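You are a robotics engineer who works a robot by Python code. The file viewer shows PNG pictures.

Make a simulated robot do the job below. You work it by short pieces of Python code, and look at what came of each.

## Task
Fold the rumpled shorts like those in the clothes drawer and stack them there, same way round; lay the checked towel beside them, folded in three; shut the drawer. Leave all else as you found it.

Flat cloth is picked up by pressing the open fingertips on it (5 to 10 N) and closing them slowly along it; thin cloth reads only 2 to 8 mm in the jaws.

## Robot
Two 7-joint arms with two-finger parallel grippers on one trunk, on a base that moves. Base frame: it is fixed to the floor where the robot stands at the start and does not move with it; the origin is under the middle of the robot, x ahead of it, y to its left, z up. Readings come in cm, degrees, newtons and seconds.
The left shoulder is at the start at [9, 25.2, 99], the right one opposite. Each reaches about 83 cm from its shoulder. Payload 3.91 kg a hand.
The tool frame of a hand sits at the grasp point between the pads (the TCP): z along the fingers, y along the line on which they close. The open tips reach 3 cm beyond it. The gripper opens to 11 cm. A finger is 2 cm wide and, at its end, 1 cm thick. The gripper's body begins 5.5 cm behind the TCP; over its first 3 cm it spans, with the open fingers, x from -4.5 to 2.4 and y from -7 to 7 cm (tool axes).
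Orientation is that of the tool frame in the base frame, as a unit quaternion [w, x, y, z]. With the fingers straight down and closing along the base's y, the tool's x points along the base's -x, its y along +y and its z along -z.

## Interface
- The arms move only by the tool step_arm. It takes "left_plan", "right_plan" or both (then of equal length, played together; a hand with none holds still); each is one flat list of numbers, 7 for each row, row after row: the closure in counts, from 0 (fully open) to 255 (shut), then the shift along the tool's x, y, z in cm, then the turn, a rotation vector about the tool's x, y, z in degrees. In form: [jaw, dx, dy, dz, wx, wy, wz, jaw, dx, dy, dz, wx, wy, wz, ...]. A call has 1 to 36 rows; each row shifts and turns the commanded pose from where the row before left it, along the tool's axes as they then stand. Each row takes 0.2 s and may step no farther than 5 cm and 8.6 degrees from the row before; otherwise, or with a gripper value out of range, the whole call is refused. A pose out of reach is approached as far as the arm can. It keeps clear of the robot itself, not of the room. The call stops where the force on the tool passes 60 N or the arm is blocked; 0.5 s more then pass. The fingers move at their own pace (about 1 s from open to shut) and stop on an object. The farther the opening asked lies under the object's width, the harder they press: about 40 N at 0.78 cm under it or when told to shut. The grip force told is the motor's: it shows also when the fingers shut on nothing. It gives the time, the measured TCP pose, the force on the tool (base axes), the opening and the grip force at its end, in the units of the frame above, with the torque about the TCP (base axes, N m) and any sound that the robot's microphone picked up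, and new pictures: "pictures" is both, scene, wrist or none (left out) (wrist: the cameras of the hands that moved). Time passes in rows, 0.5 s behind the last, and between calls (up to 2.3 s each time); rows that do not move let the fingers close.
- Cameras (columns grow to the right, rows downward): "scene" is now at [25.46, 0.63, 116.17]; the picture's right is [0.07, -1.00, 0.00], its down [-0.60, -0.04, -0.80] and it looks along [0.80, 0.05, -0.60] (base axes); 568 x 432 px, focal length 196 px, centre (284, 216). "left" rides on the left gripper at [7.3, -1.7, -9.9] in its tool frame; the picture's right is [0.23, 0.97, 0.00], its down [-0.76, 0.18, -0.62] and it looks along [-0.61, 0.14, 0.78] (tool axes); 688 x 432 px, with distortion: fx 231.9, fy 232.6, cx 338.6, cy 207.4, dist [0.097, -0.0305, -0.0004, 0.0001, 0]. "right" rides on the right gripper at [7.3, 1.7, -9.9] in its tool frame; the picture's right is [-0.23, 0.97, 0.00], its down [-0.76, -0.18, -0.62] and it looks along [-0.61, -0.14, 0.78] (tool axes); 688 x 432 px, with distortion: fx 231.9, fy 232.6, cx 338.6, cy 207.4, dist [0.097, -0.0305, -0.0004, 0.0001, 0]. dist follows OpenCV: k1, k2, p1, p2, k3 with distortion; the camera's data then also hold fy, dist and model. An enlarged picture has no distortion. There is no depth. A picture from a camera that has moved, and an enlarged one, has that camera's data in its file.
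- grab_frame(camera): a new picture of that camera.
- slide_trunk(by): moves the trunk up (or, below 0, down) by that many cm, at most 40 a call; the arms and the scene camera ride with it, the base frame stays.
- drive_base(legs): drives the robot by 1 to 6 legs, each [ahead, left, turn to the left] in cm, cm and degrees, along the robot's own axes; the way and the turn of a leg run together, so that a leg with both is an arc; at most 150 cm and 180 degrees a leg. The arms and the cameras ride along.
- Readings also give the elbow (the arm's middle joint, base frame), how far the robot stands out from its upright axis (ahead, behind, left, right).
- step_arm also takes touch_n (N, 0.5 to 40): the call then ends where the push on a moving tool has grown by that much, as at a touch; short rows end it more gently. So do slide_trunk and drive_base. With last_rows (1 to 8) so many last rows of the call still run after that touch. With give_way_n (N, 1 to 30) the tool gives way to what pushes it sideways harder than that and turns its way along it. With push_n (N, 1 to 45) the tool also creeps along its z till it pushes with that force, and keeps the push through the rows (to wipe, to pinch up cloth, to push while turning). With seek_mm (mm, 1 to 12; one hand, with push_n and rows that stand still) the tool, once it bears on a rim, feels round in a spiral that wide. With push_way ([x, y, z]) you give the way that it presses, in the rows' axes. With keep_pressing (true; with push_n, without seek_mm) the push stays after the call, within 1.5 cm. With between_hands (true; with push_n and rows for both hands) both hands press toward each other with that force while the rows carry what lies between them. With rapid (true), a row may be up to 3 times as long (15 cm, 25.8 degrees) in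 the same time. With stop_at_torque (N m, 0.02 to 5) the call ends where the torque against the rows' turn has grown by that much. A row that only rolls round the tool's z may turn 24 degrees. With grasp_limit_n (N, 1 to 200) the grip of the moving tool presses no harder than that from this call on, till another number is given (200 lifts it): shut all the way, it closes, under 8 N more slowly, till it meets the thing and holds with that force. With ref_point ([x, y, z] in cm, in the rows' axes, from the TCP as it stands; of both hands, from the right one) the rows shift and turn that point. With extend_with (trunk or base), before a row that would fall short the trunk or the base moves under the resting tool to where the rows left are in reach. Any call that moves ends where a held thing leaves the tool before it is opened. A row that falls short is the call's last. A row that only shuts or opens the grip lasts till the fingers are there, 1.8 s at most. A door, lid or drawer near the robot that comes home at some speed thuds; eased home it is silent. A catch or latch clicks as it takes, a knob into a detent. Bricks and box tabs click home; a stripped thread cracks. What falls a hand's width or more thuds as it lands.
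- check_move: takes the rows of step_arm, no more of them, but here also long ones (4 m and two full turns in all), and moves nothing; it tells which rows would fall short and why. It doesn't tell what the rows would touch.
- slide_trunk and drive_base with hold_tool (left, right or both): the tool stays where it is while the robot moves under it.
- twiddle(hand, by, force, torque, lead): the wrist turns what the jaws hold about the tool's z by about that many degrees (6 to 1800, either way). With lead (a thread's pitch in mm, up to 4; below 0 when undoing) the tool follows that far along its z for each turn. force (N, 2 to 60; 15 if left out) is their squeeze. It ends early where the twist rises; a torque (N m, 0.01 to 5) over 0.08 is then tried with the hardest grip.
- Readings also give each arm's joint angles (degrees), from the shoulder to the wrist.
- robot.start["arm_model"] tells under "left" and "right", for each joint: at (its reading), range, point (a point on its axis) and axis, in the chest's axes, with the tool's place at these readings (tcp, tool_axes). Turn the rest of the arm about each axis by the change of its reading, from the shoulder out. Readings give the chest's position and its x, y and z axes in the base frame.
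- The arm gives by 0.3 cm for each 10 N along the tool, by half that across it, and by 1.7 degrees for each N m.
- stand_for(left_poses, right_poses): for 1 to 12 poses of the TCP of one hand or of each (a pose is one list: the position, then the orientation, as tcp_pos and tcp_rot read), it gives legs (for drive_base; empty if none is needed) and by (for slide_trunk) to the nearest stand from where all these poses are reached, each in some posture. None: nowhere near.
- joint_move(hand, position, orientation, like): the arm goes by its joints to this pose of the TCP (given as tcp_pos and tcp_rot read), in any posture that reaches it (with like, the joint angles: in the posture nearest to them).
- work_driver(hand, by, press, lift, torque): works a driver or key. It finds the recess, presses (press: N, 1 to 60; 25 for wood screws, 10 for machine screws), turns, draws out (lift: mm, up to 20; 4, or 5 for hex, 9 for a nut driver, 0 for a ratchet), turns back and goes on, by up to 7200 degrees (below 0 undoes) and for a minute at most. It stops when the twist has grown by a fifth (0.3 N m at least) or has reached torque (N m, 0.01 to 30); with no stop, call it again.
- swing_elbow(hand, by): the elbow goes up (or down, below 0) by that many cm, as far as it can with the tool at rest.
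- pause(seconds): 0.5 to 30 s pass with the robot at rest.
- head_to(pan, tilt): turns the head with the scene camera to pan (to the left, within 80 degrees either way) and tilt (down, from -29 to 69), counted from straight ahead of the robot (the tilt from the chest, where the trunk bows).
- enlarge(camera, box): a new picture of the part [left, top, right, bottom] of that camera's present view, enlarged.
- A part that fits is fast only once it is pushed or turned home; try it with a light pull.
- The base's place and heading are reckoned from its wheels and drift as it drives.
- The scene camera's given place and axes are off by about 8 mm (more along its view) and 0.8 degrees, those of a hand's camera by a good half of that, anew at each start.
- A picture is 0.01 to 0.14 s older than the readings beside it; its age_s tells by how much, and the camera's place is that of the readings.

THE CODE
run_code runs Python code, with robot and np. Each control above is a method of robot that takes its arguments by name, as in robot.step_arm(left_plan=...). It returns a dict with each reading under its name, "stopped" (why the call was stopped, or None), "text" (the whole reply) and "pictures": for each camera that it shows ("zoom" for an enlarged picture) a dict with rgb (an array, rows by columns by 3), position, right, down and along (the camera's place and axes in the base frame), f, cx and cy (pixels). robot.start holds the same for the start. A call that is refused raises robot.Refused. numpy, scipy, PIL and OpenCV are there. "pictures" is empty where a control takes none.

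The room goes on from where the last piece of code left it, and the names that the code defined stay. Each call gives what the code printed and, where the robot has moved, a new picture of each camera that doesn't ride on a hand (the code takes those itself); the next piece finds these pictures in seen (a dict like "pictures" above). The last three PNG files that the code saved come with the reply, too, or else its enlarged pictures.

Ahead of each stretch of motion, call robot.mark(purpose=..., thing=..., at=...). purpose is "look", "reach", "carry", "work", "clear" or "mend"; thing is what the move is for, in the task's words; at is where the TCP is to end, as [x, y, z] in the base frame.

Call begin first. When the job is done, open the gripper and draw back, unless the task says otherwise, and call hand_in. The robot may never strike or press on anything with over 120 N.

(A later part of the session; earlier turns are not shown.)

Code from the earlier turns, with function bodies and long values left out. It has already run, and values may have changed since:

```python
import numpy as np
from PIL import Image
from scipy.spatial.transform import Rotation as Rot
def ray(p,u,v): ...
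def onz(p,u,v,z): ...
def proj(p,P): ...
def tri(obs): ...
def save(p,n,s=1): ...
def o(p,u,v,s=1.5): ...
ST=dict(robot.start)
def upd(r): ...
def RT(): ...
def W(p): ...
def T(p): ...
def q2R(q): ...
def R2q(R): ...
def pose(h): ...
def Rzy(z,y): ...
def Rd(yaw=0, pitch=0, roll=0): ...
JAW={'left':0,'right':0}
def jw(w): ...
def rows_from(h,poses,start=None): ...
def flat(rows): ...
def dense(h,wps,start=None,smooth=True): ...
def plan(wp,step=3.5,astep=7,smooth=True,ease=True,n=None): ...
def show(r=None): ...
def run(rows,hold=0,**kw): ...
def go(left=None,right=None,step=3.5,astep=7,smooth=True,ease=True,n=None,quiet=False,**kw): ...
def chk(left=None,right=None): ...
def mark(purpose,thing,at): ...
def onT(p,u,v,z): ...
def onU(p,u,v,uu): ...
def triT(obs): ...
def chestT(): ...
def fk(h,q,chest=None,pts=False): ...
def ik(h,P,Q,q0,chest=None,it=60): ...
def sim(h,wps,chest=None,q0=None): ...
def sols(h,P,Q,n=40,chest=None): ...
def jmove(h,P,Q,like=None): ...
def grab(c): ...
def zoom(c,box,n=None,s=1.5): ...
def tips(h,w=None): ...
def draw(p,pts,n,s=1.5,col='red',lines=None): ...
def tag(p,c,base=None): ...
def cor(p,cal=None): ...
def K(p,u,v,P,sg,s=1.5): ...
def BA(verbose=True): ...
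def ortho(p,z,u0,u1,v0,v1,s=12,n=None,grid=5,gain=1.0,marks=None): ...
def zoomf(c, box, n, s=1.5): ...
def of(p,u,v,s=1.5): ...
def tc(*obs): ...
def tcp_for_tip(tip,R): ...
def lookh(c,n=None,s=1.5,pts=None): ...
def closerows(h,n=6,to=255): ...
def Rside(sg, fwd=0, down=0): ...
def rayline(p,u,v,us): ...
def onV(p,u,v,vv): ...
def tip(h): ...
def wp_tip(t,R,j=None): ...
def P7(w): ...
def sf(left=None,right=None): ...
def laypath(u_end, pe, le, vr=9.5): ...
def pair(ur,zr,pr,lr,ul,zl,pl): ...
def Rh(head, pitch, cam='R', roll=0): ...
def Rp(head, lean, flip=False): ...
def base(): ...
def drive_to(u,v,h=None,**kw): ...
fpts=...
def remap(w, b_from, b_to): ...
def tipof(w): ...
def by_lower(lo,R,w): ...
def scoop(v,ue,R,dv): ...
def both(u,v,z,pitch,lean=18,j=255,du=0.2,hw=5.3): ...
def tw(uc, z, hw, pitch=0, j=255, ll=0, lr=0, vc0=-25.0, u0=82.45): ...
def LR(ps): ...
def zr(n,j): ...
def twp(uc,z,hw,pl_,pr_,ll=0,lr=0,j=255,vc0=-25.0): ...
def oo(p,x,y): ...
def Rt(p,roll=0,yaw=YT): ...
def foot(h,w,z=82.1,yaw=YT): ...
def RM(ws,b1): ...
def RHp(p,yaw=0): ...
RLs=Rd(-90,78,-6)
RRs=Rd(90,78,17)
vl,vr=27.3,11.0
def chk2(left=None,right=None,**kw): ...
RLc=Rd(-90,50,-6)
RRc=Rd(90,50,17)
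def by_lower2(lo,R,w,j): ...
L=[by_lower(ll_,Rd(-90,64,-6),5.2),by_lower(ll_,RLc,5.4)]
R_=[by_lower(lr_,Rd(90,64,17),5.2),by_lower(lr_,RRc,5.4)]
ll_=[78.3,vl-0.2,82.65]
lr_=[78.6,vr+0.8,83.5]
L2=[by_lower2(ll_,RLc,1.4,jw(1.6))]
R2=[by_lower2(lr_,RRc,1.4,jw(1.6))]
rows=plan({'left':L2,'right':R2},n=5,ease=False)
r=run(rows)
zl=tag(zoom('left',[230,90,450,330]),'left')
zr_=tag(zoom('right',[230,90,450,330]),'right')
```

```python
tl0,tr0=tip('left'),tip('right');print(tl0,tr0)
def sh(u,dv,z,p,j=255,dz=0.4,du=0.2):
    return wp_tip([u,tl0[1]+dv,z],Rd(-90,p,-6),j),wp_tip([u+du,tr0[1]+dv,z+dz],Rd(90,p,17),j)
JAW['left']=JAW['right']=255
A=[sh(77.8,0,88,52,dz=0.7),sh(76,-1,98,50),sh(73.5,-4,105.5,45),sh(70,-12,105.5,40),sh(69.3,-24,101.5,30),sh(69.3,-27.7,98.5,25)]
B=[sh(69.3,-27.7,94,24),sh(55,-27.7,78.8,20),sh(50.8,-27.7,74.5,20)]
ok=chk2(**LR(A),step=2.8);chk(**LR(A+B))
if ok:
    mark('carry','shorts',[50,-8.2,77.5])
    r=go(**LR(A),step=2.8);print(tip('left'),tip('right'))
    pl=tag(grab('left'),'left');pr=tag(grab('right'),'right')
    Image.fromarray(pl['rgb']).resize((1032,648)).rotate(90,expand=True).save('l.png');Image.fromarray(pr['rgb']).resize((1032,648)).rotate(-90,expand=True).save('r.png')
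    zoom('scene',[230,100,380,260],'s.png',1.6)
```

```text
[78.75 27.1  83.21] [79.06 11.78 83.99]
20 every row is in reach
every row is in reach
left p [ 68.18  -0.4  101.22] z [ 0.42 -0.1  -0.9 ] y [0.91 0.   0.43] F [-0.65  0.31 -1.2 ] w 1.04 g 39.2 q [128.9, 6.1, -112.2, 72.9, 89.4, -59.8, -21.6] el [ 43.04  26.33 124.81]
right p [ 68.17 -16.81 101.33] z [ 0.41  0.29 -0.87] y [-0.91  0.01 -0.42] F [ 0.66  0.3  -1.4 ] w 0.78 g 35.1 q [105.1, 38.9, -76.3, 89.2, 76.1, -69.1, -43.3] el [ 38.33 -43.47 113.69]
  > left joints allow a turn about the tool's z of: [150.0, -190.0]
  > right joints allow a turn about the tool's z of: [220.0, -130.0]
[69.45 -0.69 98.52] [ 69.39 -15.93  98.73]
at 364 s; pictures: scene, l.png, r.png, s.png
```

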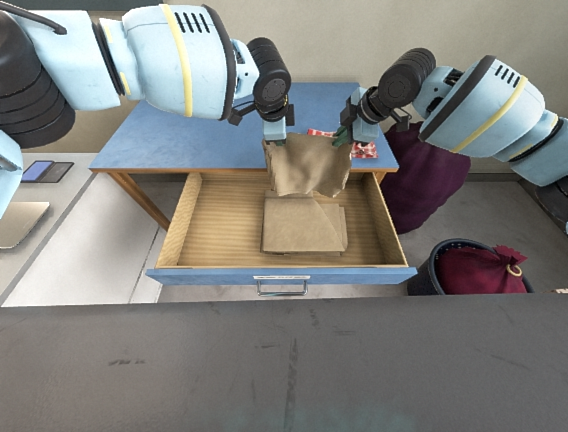

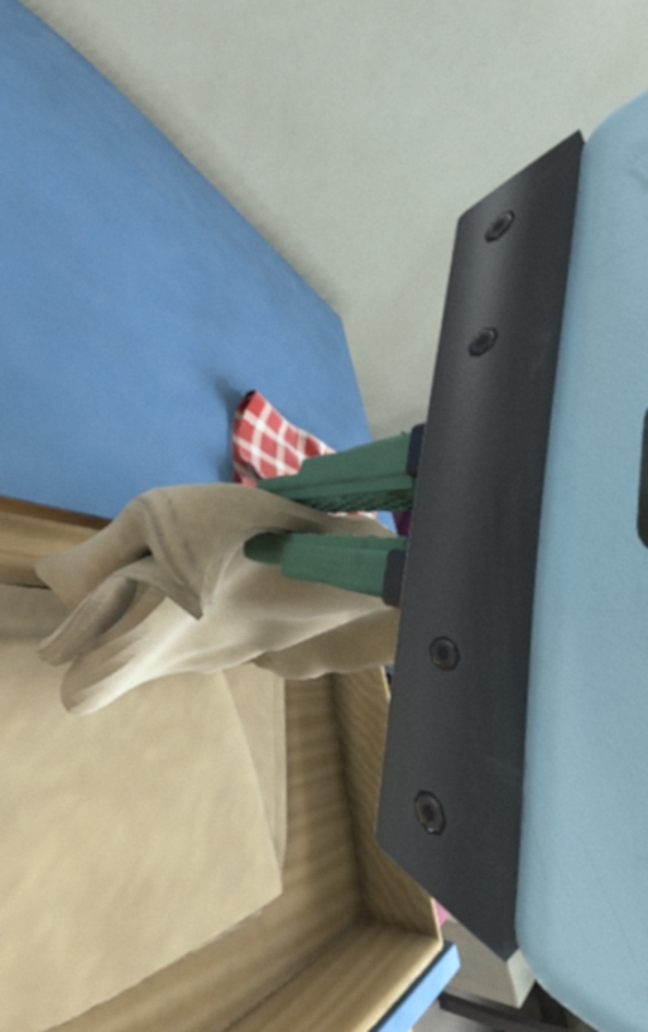

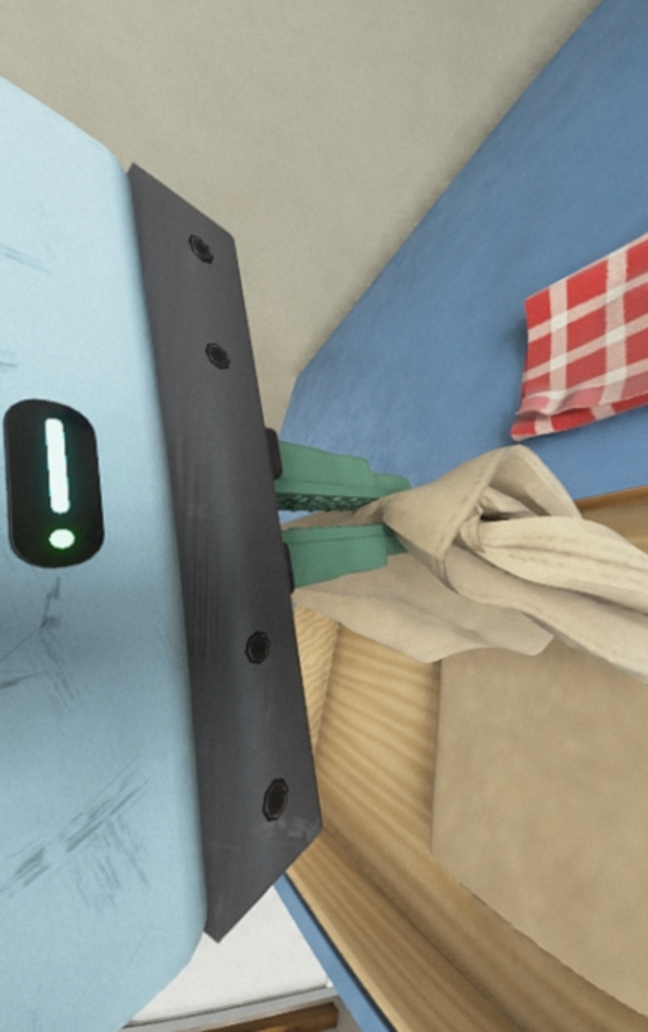

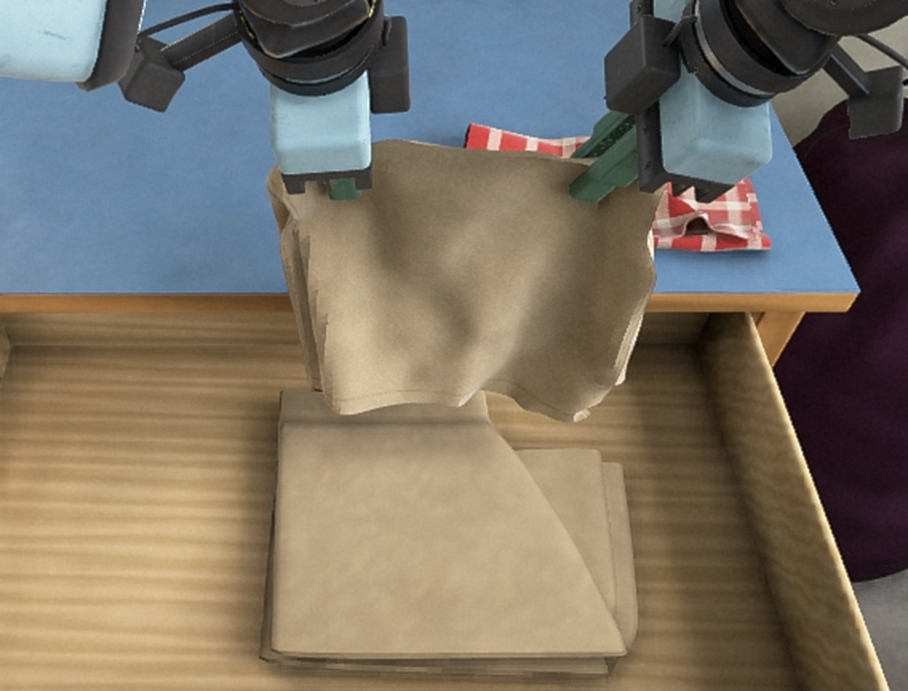

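```python
zs=tag(zoom('scene',[230,100,380,260]),'scene')
def oL(p,x,y): return (p,(1032-y)/1.5,x/1.5)
def oR(p,x,y): return (p,y/1.5,(648-x)/1.5)
print('leg L',tc(o(zs,340,413,1.6),oL(pl,75,712)))
print('leg L (r cam)',tc(o(zs,340,413,1.6),oR(pr,430,661)))
print('leg mid',tc(o(zs,462,405,1.6),oR(pr,545,652)),tc(o(zs,462,405,1.6),oL(pl,205,678)))
print('leg R',tc(o(zs,575,420,1.6),oL(pl,300,678)))
print('band L',tc(o(zs,315,390,1.6),oL(pl,37,568)),tc(o(zs,322,392,1.6),oL(pl,40,655)))
z1=zoom('left',[170,0,400,170]);Image.fromarray(z1['rgb']).resize((1100,691)).rotate(90,expand=True).save('l.png')
z2=zoom('right',[270,0,500,170]);Image.fromarray(z2['rgb']).resize((1100,691)).rotate(-90,expand=True).save('r.png')
```

```text
leg L (array([64.31,  0.1 , 80.75]), array([0.17, 0.17]))
leg L (r cam) (array([65.3 , -0.18, 79.29]), array([0.28, 0.28]))
leg mid (array([ 67.37, -10.24,  77.9 ]), array([0.11, 0.11])) (array([65.67, -9.46, 79.56]), array([0.53, 0.53]))
leg R (array([ 64.39, -18.9 ,  79.98]), array([0.27, 0.27]))
band L (array([76.7 ,  2.16, 69.55]), array([0.46, 0.46])) (array([68.01,  1.78, 78.86]), array([0.35, 0.35]))
at 364 s; pictures: l.png, r.png
```

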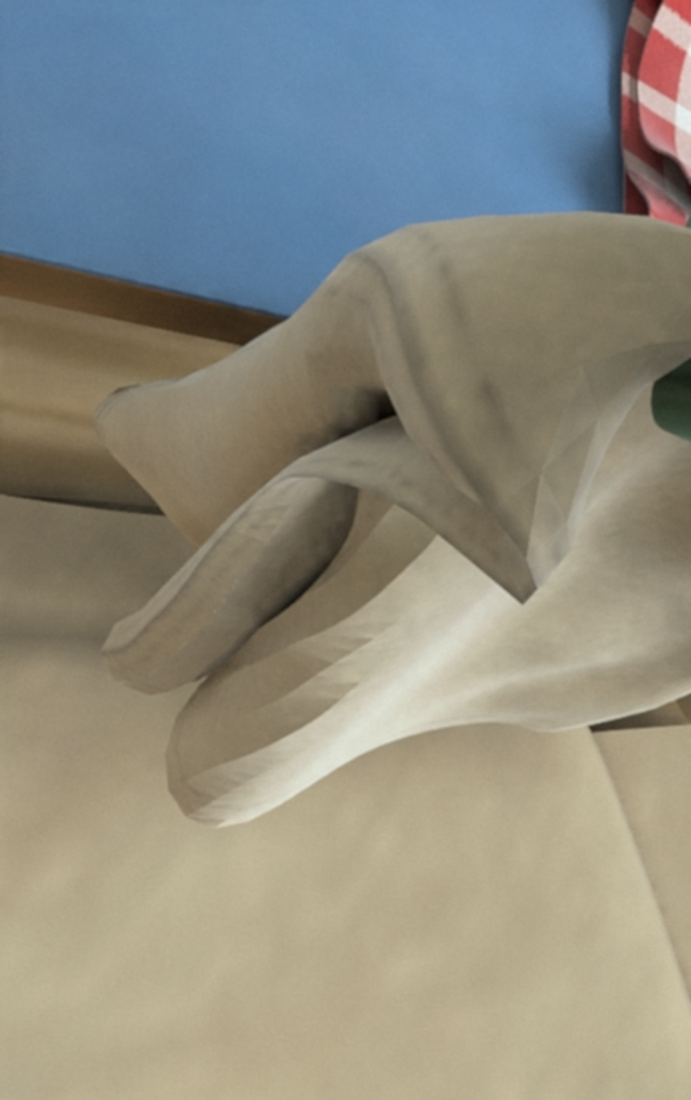

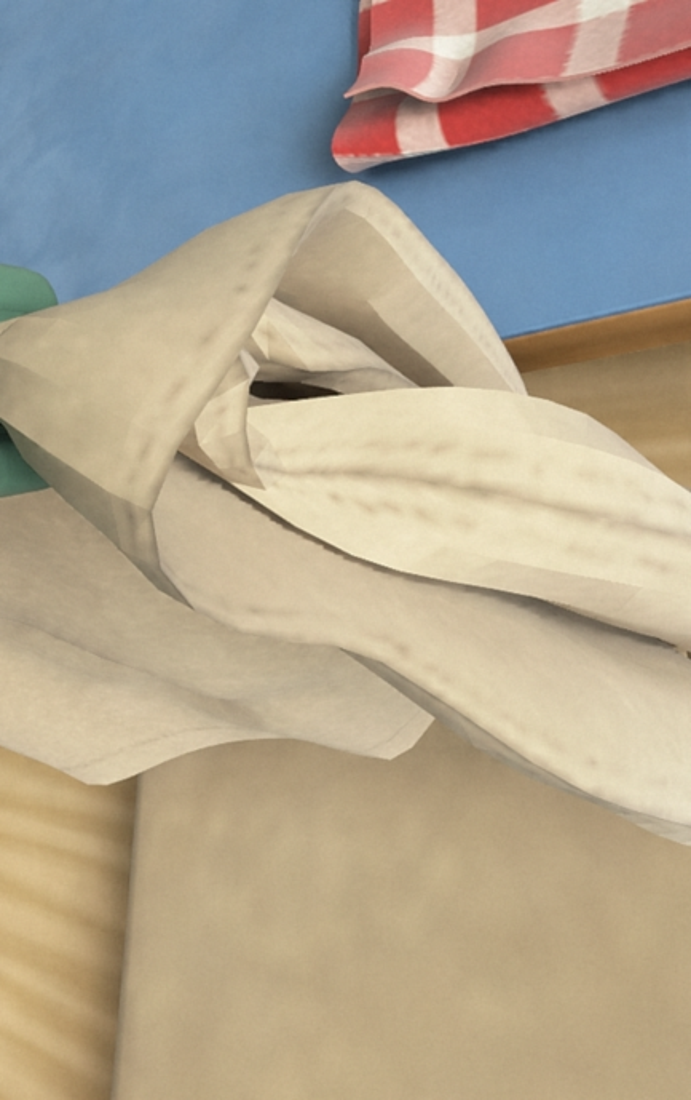

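```python
dv=-27.6
A=[sh(73.3,dv,95,32),sh(73.7,dv,90.3,32),sh(68.5,dv,89.3,28),sh(63,dv,87.6,25),sh(57.5,dv,83.2,24)]
if chk2(**LR(A),step=1.8):
    r=go(**LR(A),step=1.8);print(tip('left'),tip('right'))
    pl=tag(grab('left'),'left');pr=tag(grab('right'),'right')
    Image.fromarray(pl['rgb']).resize((1032,648)).rotate(90,expand=True).save('l.png');Image.fromarray(pr['rgb']).resize((1032,648)).rotate(-90,expand=True).save('r.png')
    zoom('scene',[230,140,380,280],'s.png',1.6)
```

```text
18 every row is in reach
left p [56.18 -0.17 85.95] z [ 0.41 -0.11 -0.91] y [0.91 0.   0.41] F [-0.32  0.76 -0.9 ] w 0.96 g 36.4 q [120.5, 7.8, -123.1, 97.4, 63.8, -52.9, 12.4] el [ 43.85  27.67 119.61]
right p [ 56.54 -16.74  86.24] z [ 0.39  0.29 -0.87] y [-0.91 -0.01 -0.41] F [ 1.4   0.11 -1.2 ] w 0.78 g 34.7 q [88.6, 49.1, -84.5, 111.3, 55.8, -57.8, -26.4] el [ 32.63 -48.06 107.29]
  > left joints allow a turn about the tool's z of: [200.0, -230.0]
  > right joints allow a turn about the tool's z of: [260.0, -180.0]
[57.39 -0.5  83.23] [ 57.7  -15.87  83.62]
at 369 s; pictures: scene, l.png, r.png, s.png
```

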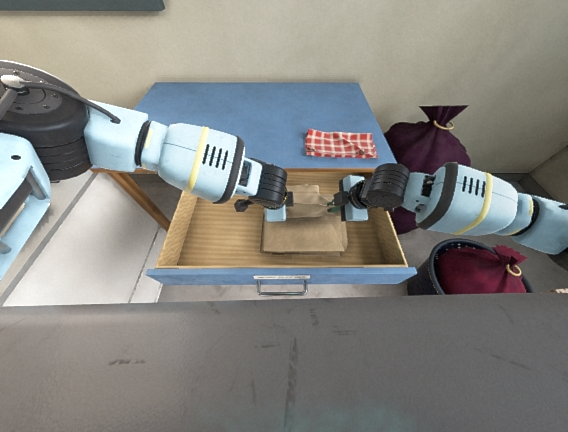

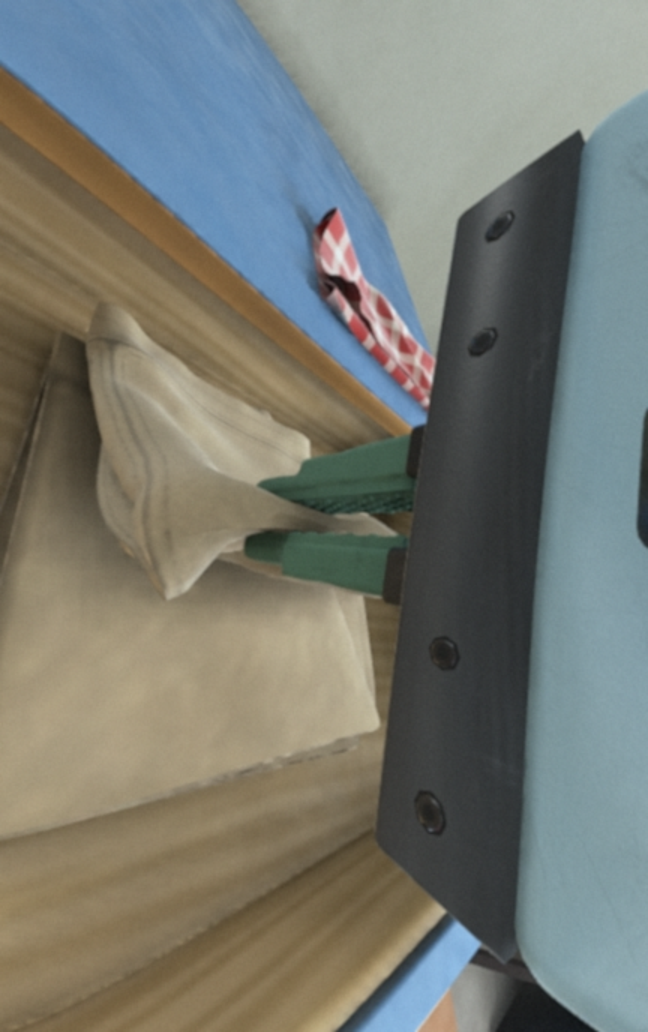

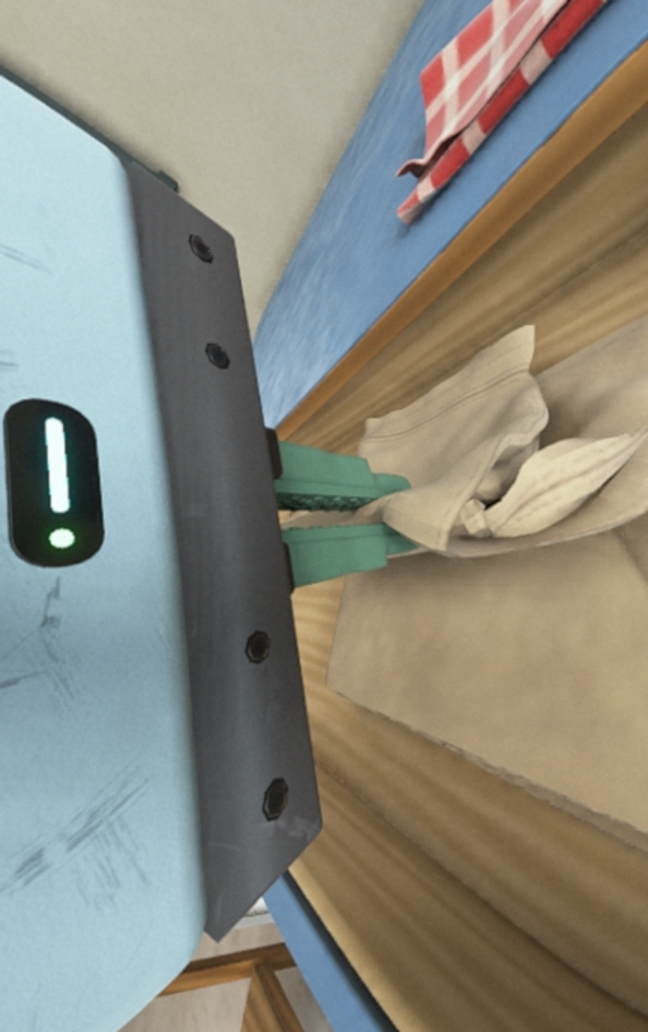

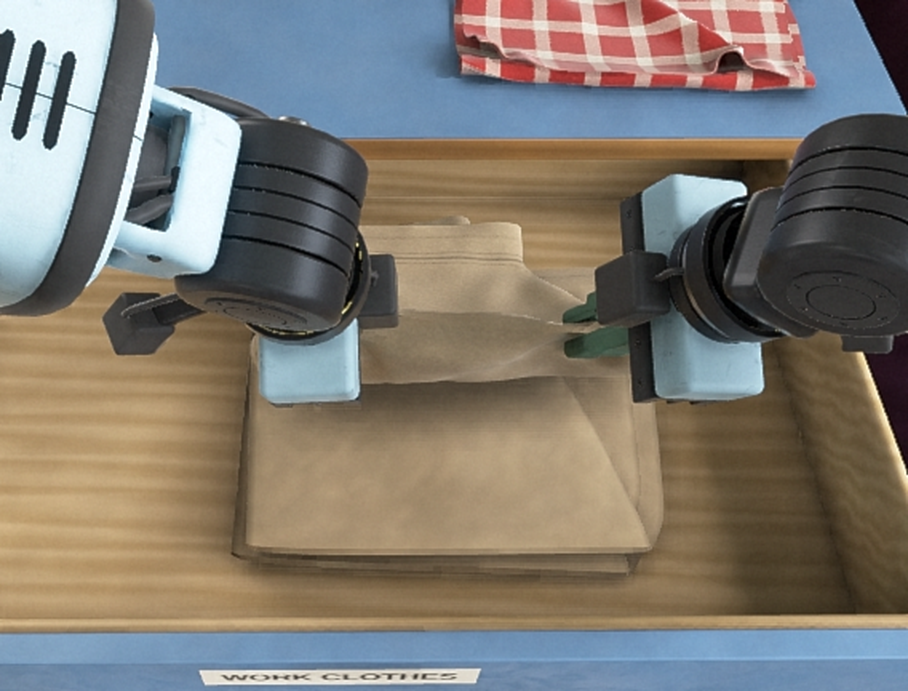

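```python
zs=tag(zoom('scene',[230,140,380,280]),'scene')
print('band R',tc(o(zs,518,225,1.6),oR(pr,530,328)),tc(o(zs,518,225,1.6),oL(pl,308,437)))
print('band L',tc(oL(pl,100,303),oR(pr,368,420)))
print('model far L',onT(cor(pl),*oL(pl,58,333)[1:],72.1),'model near R',onT(cor(pl),*oL(pl,379,728)[1:],72.1),onT(cor(zs),652/1.6,550/1.6,72.1),'model near L',onT(cor(pr),*oR(pr,327,682)[1:],72.1),onT(cor(zs),246/1.6,545/1.6,72.1))
print(tc(oL(pl,379,728),o(zs,652,550,1.6)),tc(oR(pr,327,682),o(zs,246,545,1.6)))
print('front wall top inner',onT(cor(zs),450/1.6,617/1.6,78.6),'front panel top',onT(cor(zs),450/1.6,632/1.6,78.8),onT(cor(zs),450/1.6,660/1.6,78.8))
```

```text
band R (array([ 75.41, -15.8 ,  73.74]), array([0.21, 0.21])) (array([ 75.31, -15.74,  73.6 ]), array([0.04, 0.04]))
band L (array([78.11,  3.89, 72.82]), array([0.32, 0.32]))
model far L [73.73  5.71 72.1 ] model near R [ 47.31 -21.22  72.1 ] [ 47.55 -21.9   72.1 ] model near L [49.29  4.46 72.1 ] [48.27  5.31 72.1 ]
(array([ 47.43, -21.85,  71.85]), array([0.24, 0.24])) (array([48.93,  5.51, 71.23]), array([0.28, 0.28]))
front wall top inner [40.88 -7.26 78.6 ] front panel top [39.94 -7.17 78.8 ] [38.35 -7.05 78.8 ]
at 369 s; pictures: 589_zoom.png
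```

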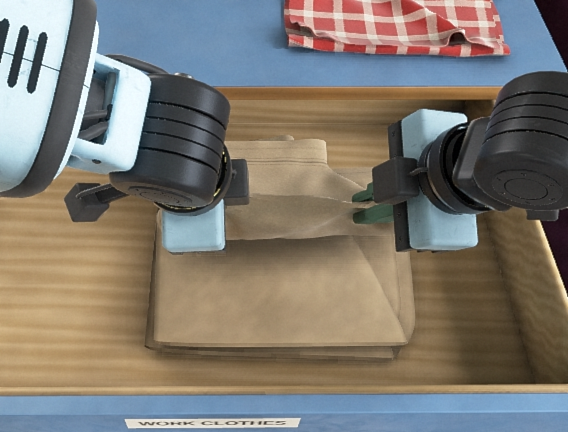

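```python
dv=-26.9
A=[sh(53.6,-27.1,78.6,26),sh(51.8,dv,75.2,28,dz=0.3,du=0)]
if chk2(**LR(A),step=1.3):
    r=go(**LR(A),step=1.3);print(tip('left'),tip('right'))
    pl=tag(grab('left'),'left');pr=tag(grab('right'),'right')
    Image.fromarray(pl['rgb']).resize((1032,648)).rotate(90,expand=True).save('l.png');Image.fromarray(pr['rgb']).resize((1032,648)).rotate(-90,expand=True).save('r.png')
    zs=tag(zoom('scene',[230,150,380,280]),'scene');ortho(zs,73.8,40,82,-32,14,20,'o.png')
```

```text
9 every row is in reach
left p [50.4   0.58 77.86] z [ 0.46 -0.11 -0.88] y [ 0.88 -0.    0.47] F [-0.31  0.05 -0.4 ] w 0.96 g 36.2 q [110.1, 6.8, -127.7, 103.0, 42.0, -58.4, 29.4] el [ 43.73  27.13 113.22]
right p [ 50.52 -15.98  78.02] z [ 0.45  0.3  -0.84] y [-0.88 -0.   -0.47] F [ 1.59 -0.47  0.2 ] w 0.78 g 34.5 q [74.9, 50.1, -87.1, 116.4, 32.0, -52.9, -14.4] el [ 29.28 -48.47 102.31]
  > left joints allow a turn about the tool's z of: [220.0, -230.0]
  > right joints allow a turn about the tool's z of: [260.0, -210.0]
[51.79  0.26 75.22] [ 51.86 -15.09  75.49]
at 371 s; pictures: scene, l.png, r.png, o.png
```

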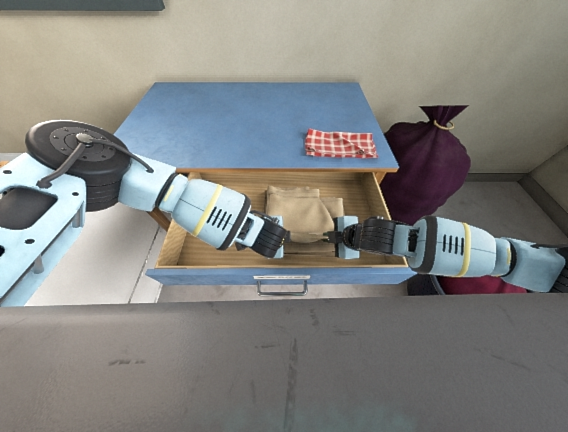

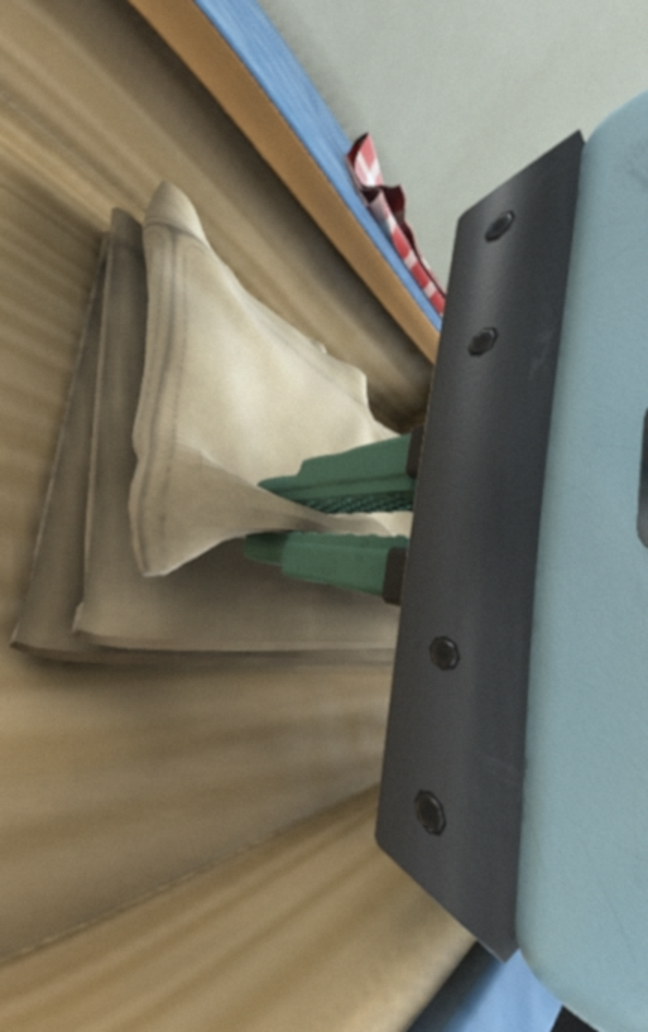

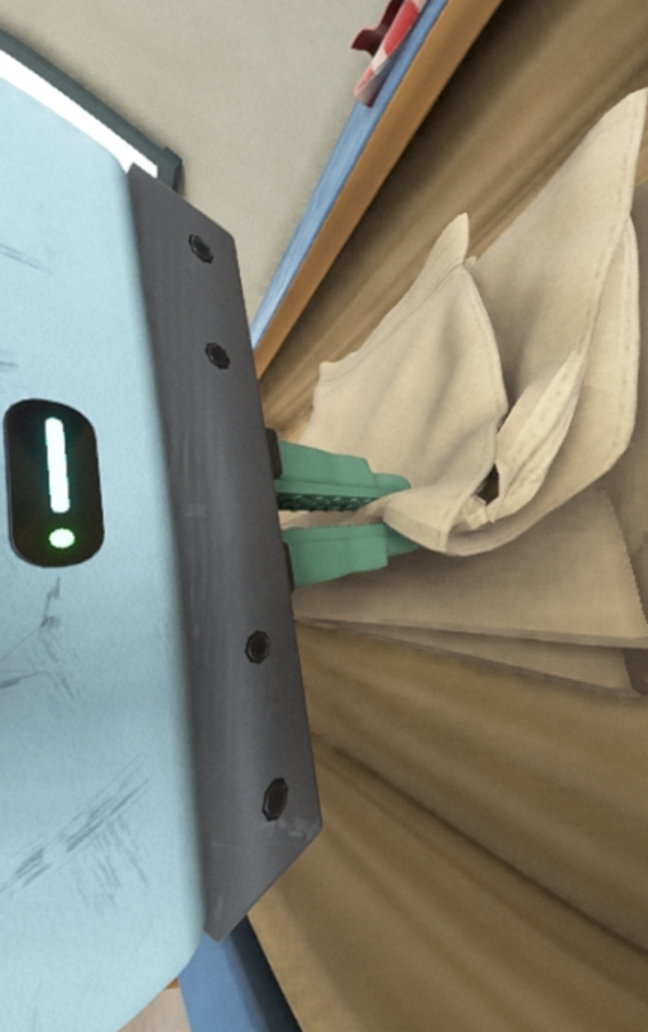

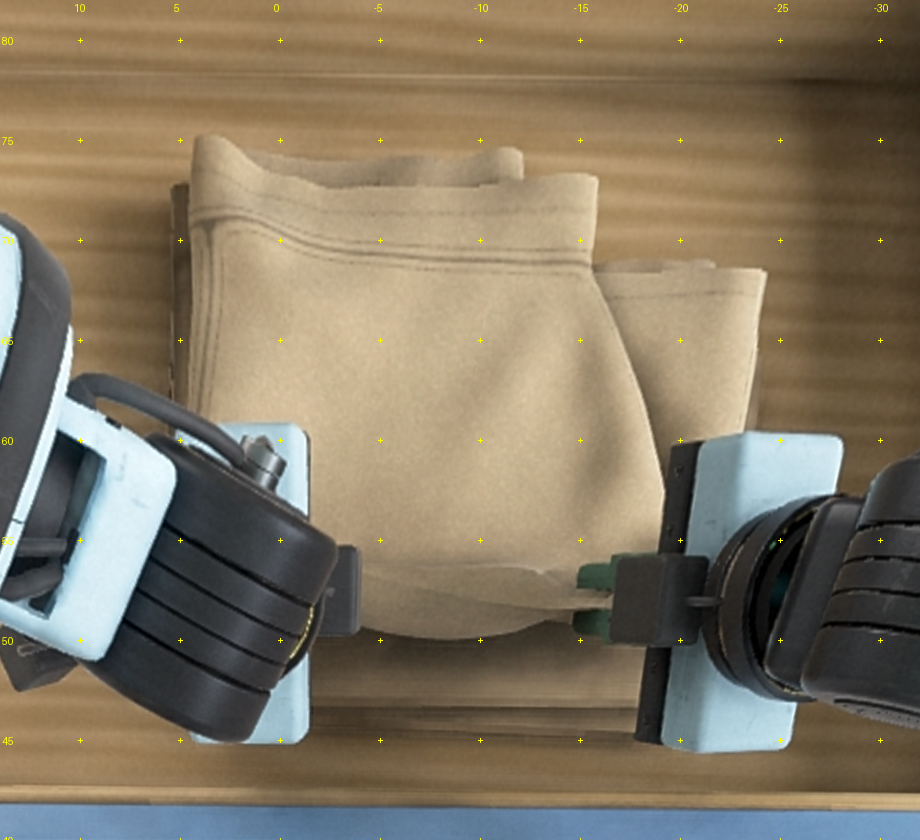

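```python
j4=jw(4)
mark('clear','shorts',[46,-7.5,86])
A0=[sh(51.4,dv,75.3,24,j4,dz=0.3,du=0)]
A=[sh(48.8,dv,75.6,11,j4,dz=0.3,du=0),sh(46.2,dv,75.7,0,j4,dz=0.3,du=0),sh(45.6,dv,79,0,j4,dz=0.3,du=0),sh(47,dv,84,0,j4,dz=0.3,du=0)]
if chk2(**LR(A0+A),step=1.5):
    r=go(**LR(A0),n=3,ease=False,quiet=True);print(r['stopped'])
    r=go(**LR(A),step=1.5,astep=6);print(tip('left'),tip('right'))
    pl=tag(grab('left'),'left');pr=tag(grab('right'),'right')
    Image.fromarray(pl['rgb']).resize((1032,648)).rotate(90,expand=True).save('l.png');Image.fromarray(pr['rgb']).resize((1032,648)).rotate(-90,expand=True).save('r.png')
    zs=tag(zoom('scene',[230,150,380,280]),'scene');ortho(zs,73.8,40,82,-32,14,20,'o.png')
```

```text
11 every row is in reach
None
left p [47.02  0.47 86.91] z [-0.01 -0.1  -1.  ] y [ 1.   -0.   -0.01] F [-0.21  0.07  0.3 ] w 4.07 g 0.0 q [119.6, 12.0, -116.8, 102.7, 91.1, -58.2, -1.5] el [ 43.64  29.86 119.3 ]
right p [ 47.1  -16.02  87.17] z [-0.    0.29 -0.96] y [-1.  0.  0.] F [ 0.2   0.03 -0.1 ] w 3.96 g 0.1 q [91.0, 50.4, -84.6, 117.4, 79.1, -70.4, -24.2] el [ 32.53 -48.59 108.4 ]
  > left joints allow a turn about the tool's z of: [170.0, -190.0]
  > right joints allow a turn about the tool's z of: [200.0, -150.0]
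[47.    0.17 83.92] [ 47.1  -15.14  84.3 ]
at 376 s; pictures: scene, l.png, r.png, o.png
```

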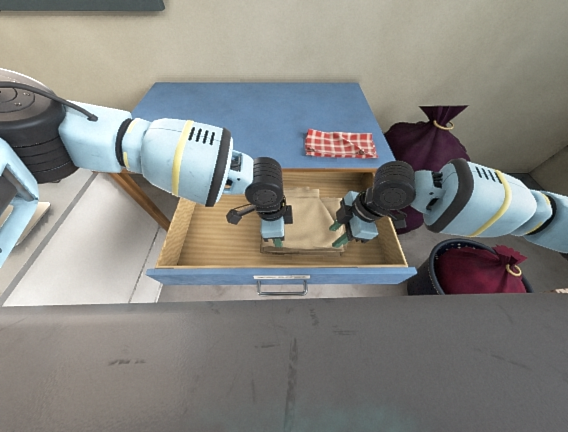

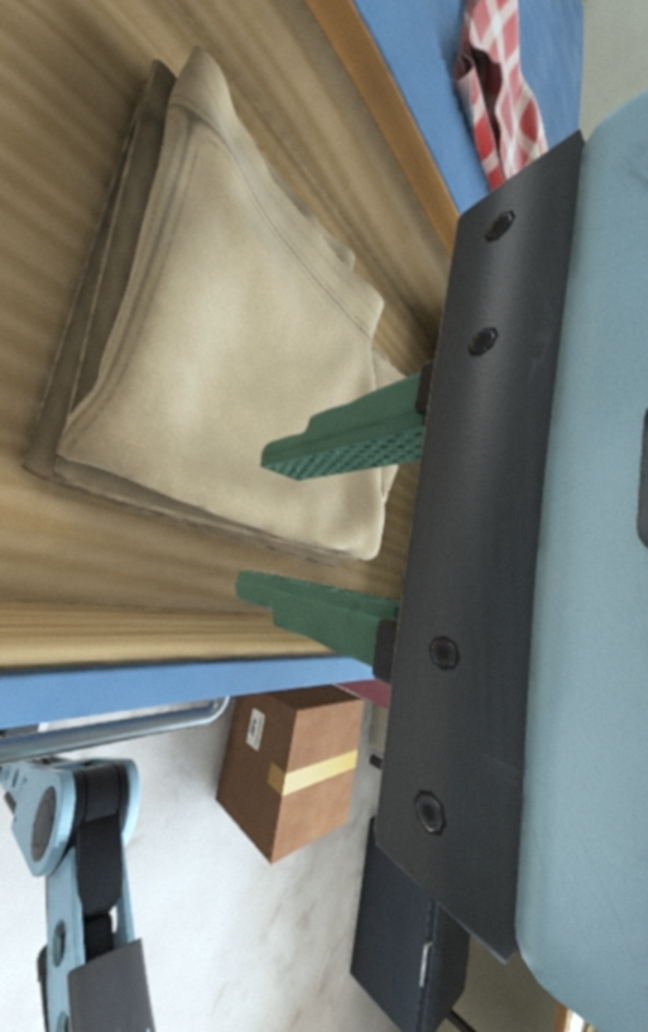

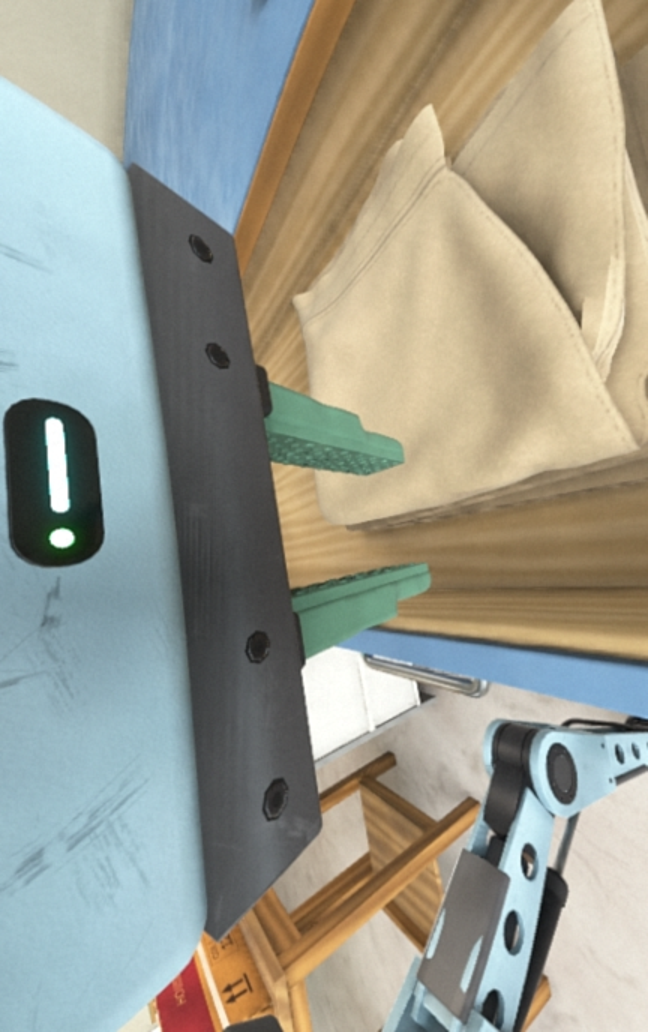

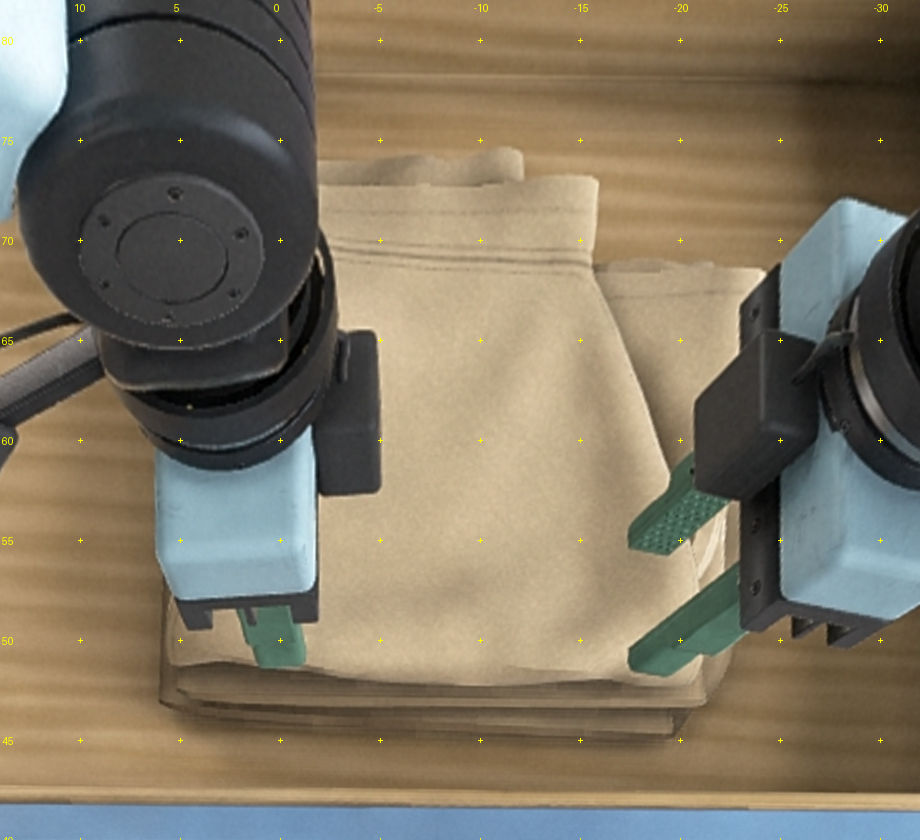

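```python
b0=base();print(b0,tip('left'),tip('right'),JAW)
def tq(c,yaw,z,pitch=0,j=255,hw=9.8,ll=0,lr=0,dz=0.0):
    # both tips on a line through c, square to heading yaw; closing along the heading; cameras outward
    Rz=Rot.from_euler('z',yaw,degrees=True);n=Rz.apply([0,1,0]);c=np.array([c[0],c[1],z])
    return wp_tip(c+n*hw,Rz*Rd(-90,pitch,ll),j),wp_tip(c-n*hw+[0,0,dz],Rz*Rd(90,pitch,lr),j)
def RM2(ps,b1): return [tuple(remap(w,b1,b0) for w in p) for p in ps]
YW=-4.6
for bp,bq in (([25,-8,-10],[25,-3,28]),([27,-12,-5],[24,0,22]),([27,-16,0],[22,4,20])):
    print('---',bp,bq)
    P1=[tq((76,-25),YW,87,5,j4),tq((83.5,-26),YW,82.2,6,j4),tq((84.8,-26),YW,82.1,15),tq((82,-26),YW,99,15)]
    P2=[tq((62,10),65,95,10),tq((60.5,26),90,86,10),tq((60.5,20),90,80,10),tq((60.5,14),90,71.8,10),tq((60.5,9),90,71.8,0,j4),tq((60.5,9),90,85,0,j4)]
    chk(**LR(RM2(P1,bp)+RM2(P2,bq)))
```

```text
[4.98 0.29 0.3 ] [47.    0.17 83.92] [ 47.1  -15.14  84.3 ] {'left': 162.0, 'right': 162.0}
--- [25, -8, -10] [25, -3, 28]
every row is in reach
--- [27, -12, -5] [24, 0, 22]
every row is in reach
--- [27, -16, 0] [22, 4, 20]
every row is in reach
at 376 s; pictures: scene
```

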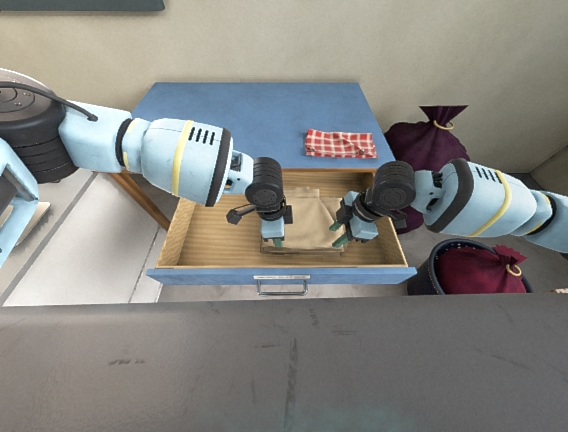

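```python
mark('reach','checked towel',[83.5,-26,89])
drive_to(24.5,-7,-10);b0=base();print(tip('left'),tip('right'))
zs=tag(zoom('scene',[230,110,370,215],'s.png',1.5),'scene');ortho(zs,82.8,74,104,-46,-6,24,'o.png')
```

```text
left p [ 65.79 -14.06  86.87] z [-0.02 -0.1  -1.  ] y [ 0.98 -0.18 -0.  ] F [-0.06  0.4  -0.1 ] w 4.07 g 0.0 q [119.6, 12.1, -116.8, 102.8, 91.0, -58.2, -1.4] el [ 67.43  15.55 119.3 ]
right p [ 63.01 -30.32  87.12] z [ 0.05  0.29 -0.96] y [-0.98  0.18  0.  ] F [ 0.74 -0.19 -0.5 ] w 3.96 g 0.1 q [91.0, 50.4, -84.6, 117.4, 79.1, -70.4, -24.2] el [ 42.92 -59.85 108.4 ]
base [ 24.38  -7.18 -10.  ]
[ 65.72 -14.35  83.88] [ 63.15 -29.45  84.25]
at 378 s; pictures: scene, s.png, o.png
```

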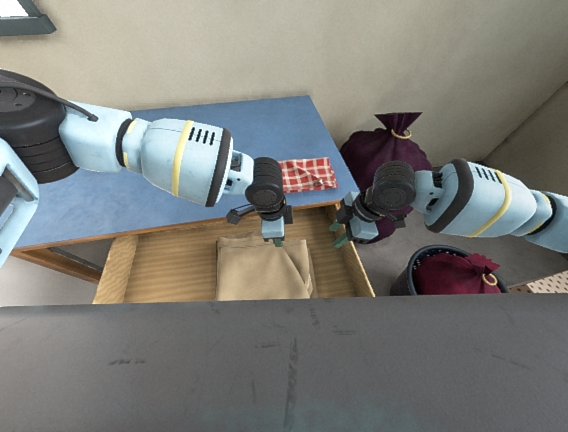

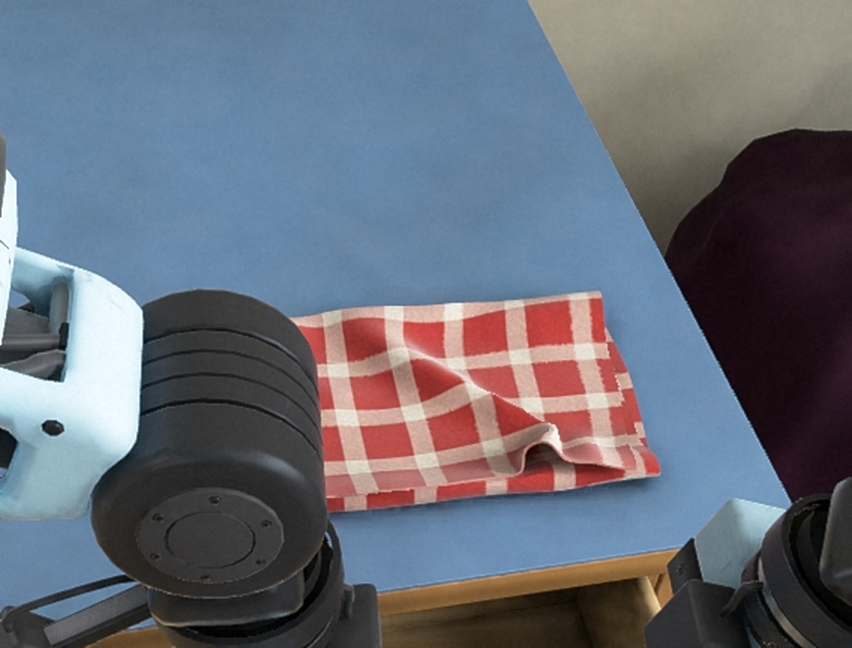

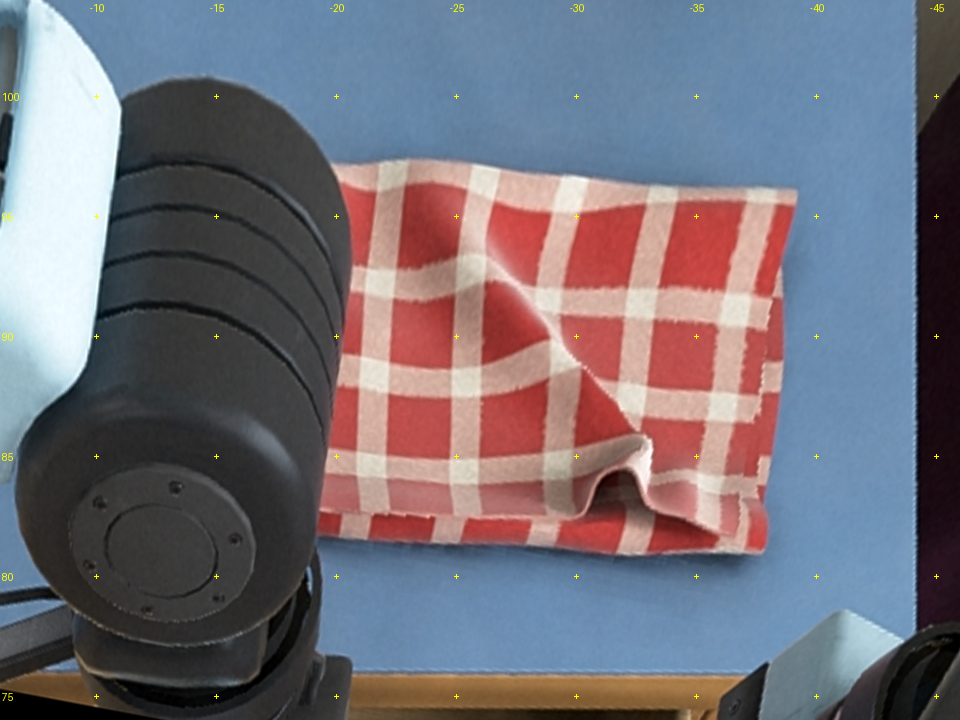

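```python
j44=jw(4.4)
def RqL(p,l=0,yaw=YW): return Rot.from_euler('z',yaw,degrees=True)*Rd(-90,p,l)
def RqR(p,l=0,yaw=YW): return Rot.from_euler('z',yaw,degrees=True)*Rd(90,p,l)
L=[wp_tip([74,-15.4,86.3],RqL(2,-4,-7),j44),wp_tip([84.0,-16.6,86],RqL(3,-2),j44)]
R_=[wp_tip([72.5,-32,86.6],RqR(2,9,-7),j44),wp_tip([82.7,-34.2,86.2],RqR(3,0),j44)]
if chk2(L,R_):
    r=go(left=L,right=R_);print(tip('left'),tip('right'))
    def foot2(h,w,z):
        p,R=pose(h);t=tip(h);t[2]=z;return fpts(t,R,w)
    pl=tag(grab('left'),'left');pr=tag(grab('right'),'right')
    zl=tag(zoom('left',[200,50,480,260]),'left');zr_=tag(zoom('right',[200,50,480,260]),'right')
    draw(cor(zl),W(np.array(foot2('left',4.4,82.3))),None,1.5).rotate(180).save('l.png');draw(cor(zr_),W(np.array(foot2('right',4.4,82.5))),None,1.5).rotate(180).save('r.png')
```

```text
7 every row is in reach
left p [ 83.83 -16.42  89.06] z [ 0.05 -0.04 -1.  ] y [ 1.   -0.08  0.05] F [0.11 0.62 0.  ] w 4.37 g 0.1 q [114.0, 1.5, -111.3, 56.3, 101.5, -69.4, -31.8] el [ 66.76   9.29 116.41]
right p [ 82.44 -34.15  89.26] z [ 0.05 -0.   -1.  ] y [-1.    0.08 -0.05] F [ 0.11 -0.08  0.  ] w 4.25 g 0.1 q [102.5, 23.8, -86.9, 67.3, 79.6, -82.6, -51.5] el [ 54.38 -48.6  111.31]
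  > left joints allow a turn about the tool's z of: [140.0, -210.0]
  > right joints allow a turn about the tool's z of: [230.0, -120.0]
[ 83.97 -16.55  86.07] [ 82.6  -34.15  86.26]
at 380 s; pictures: scene, l.png, r.png
```

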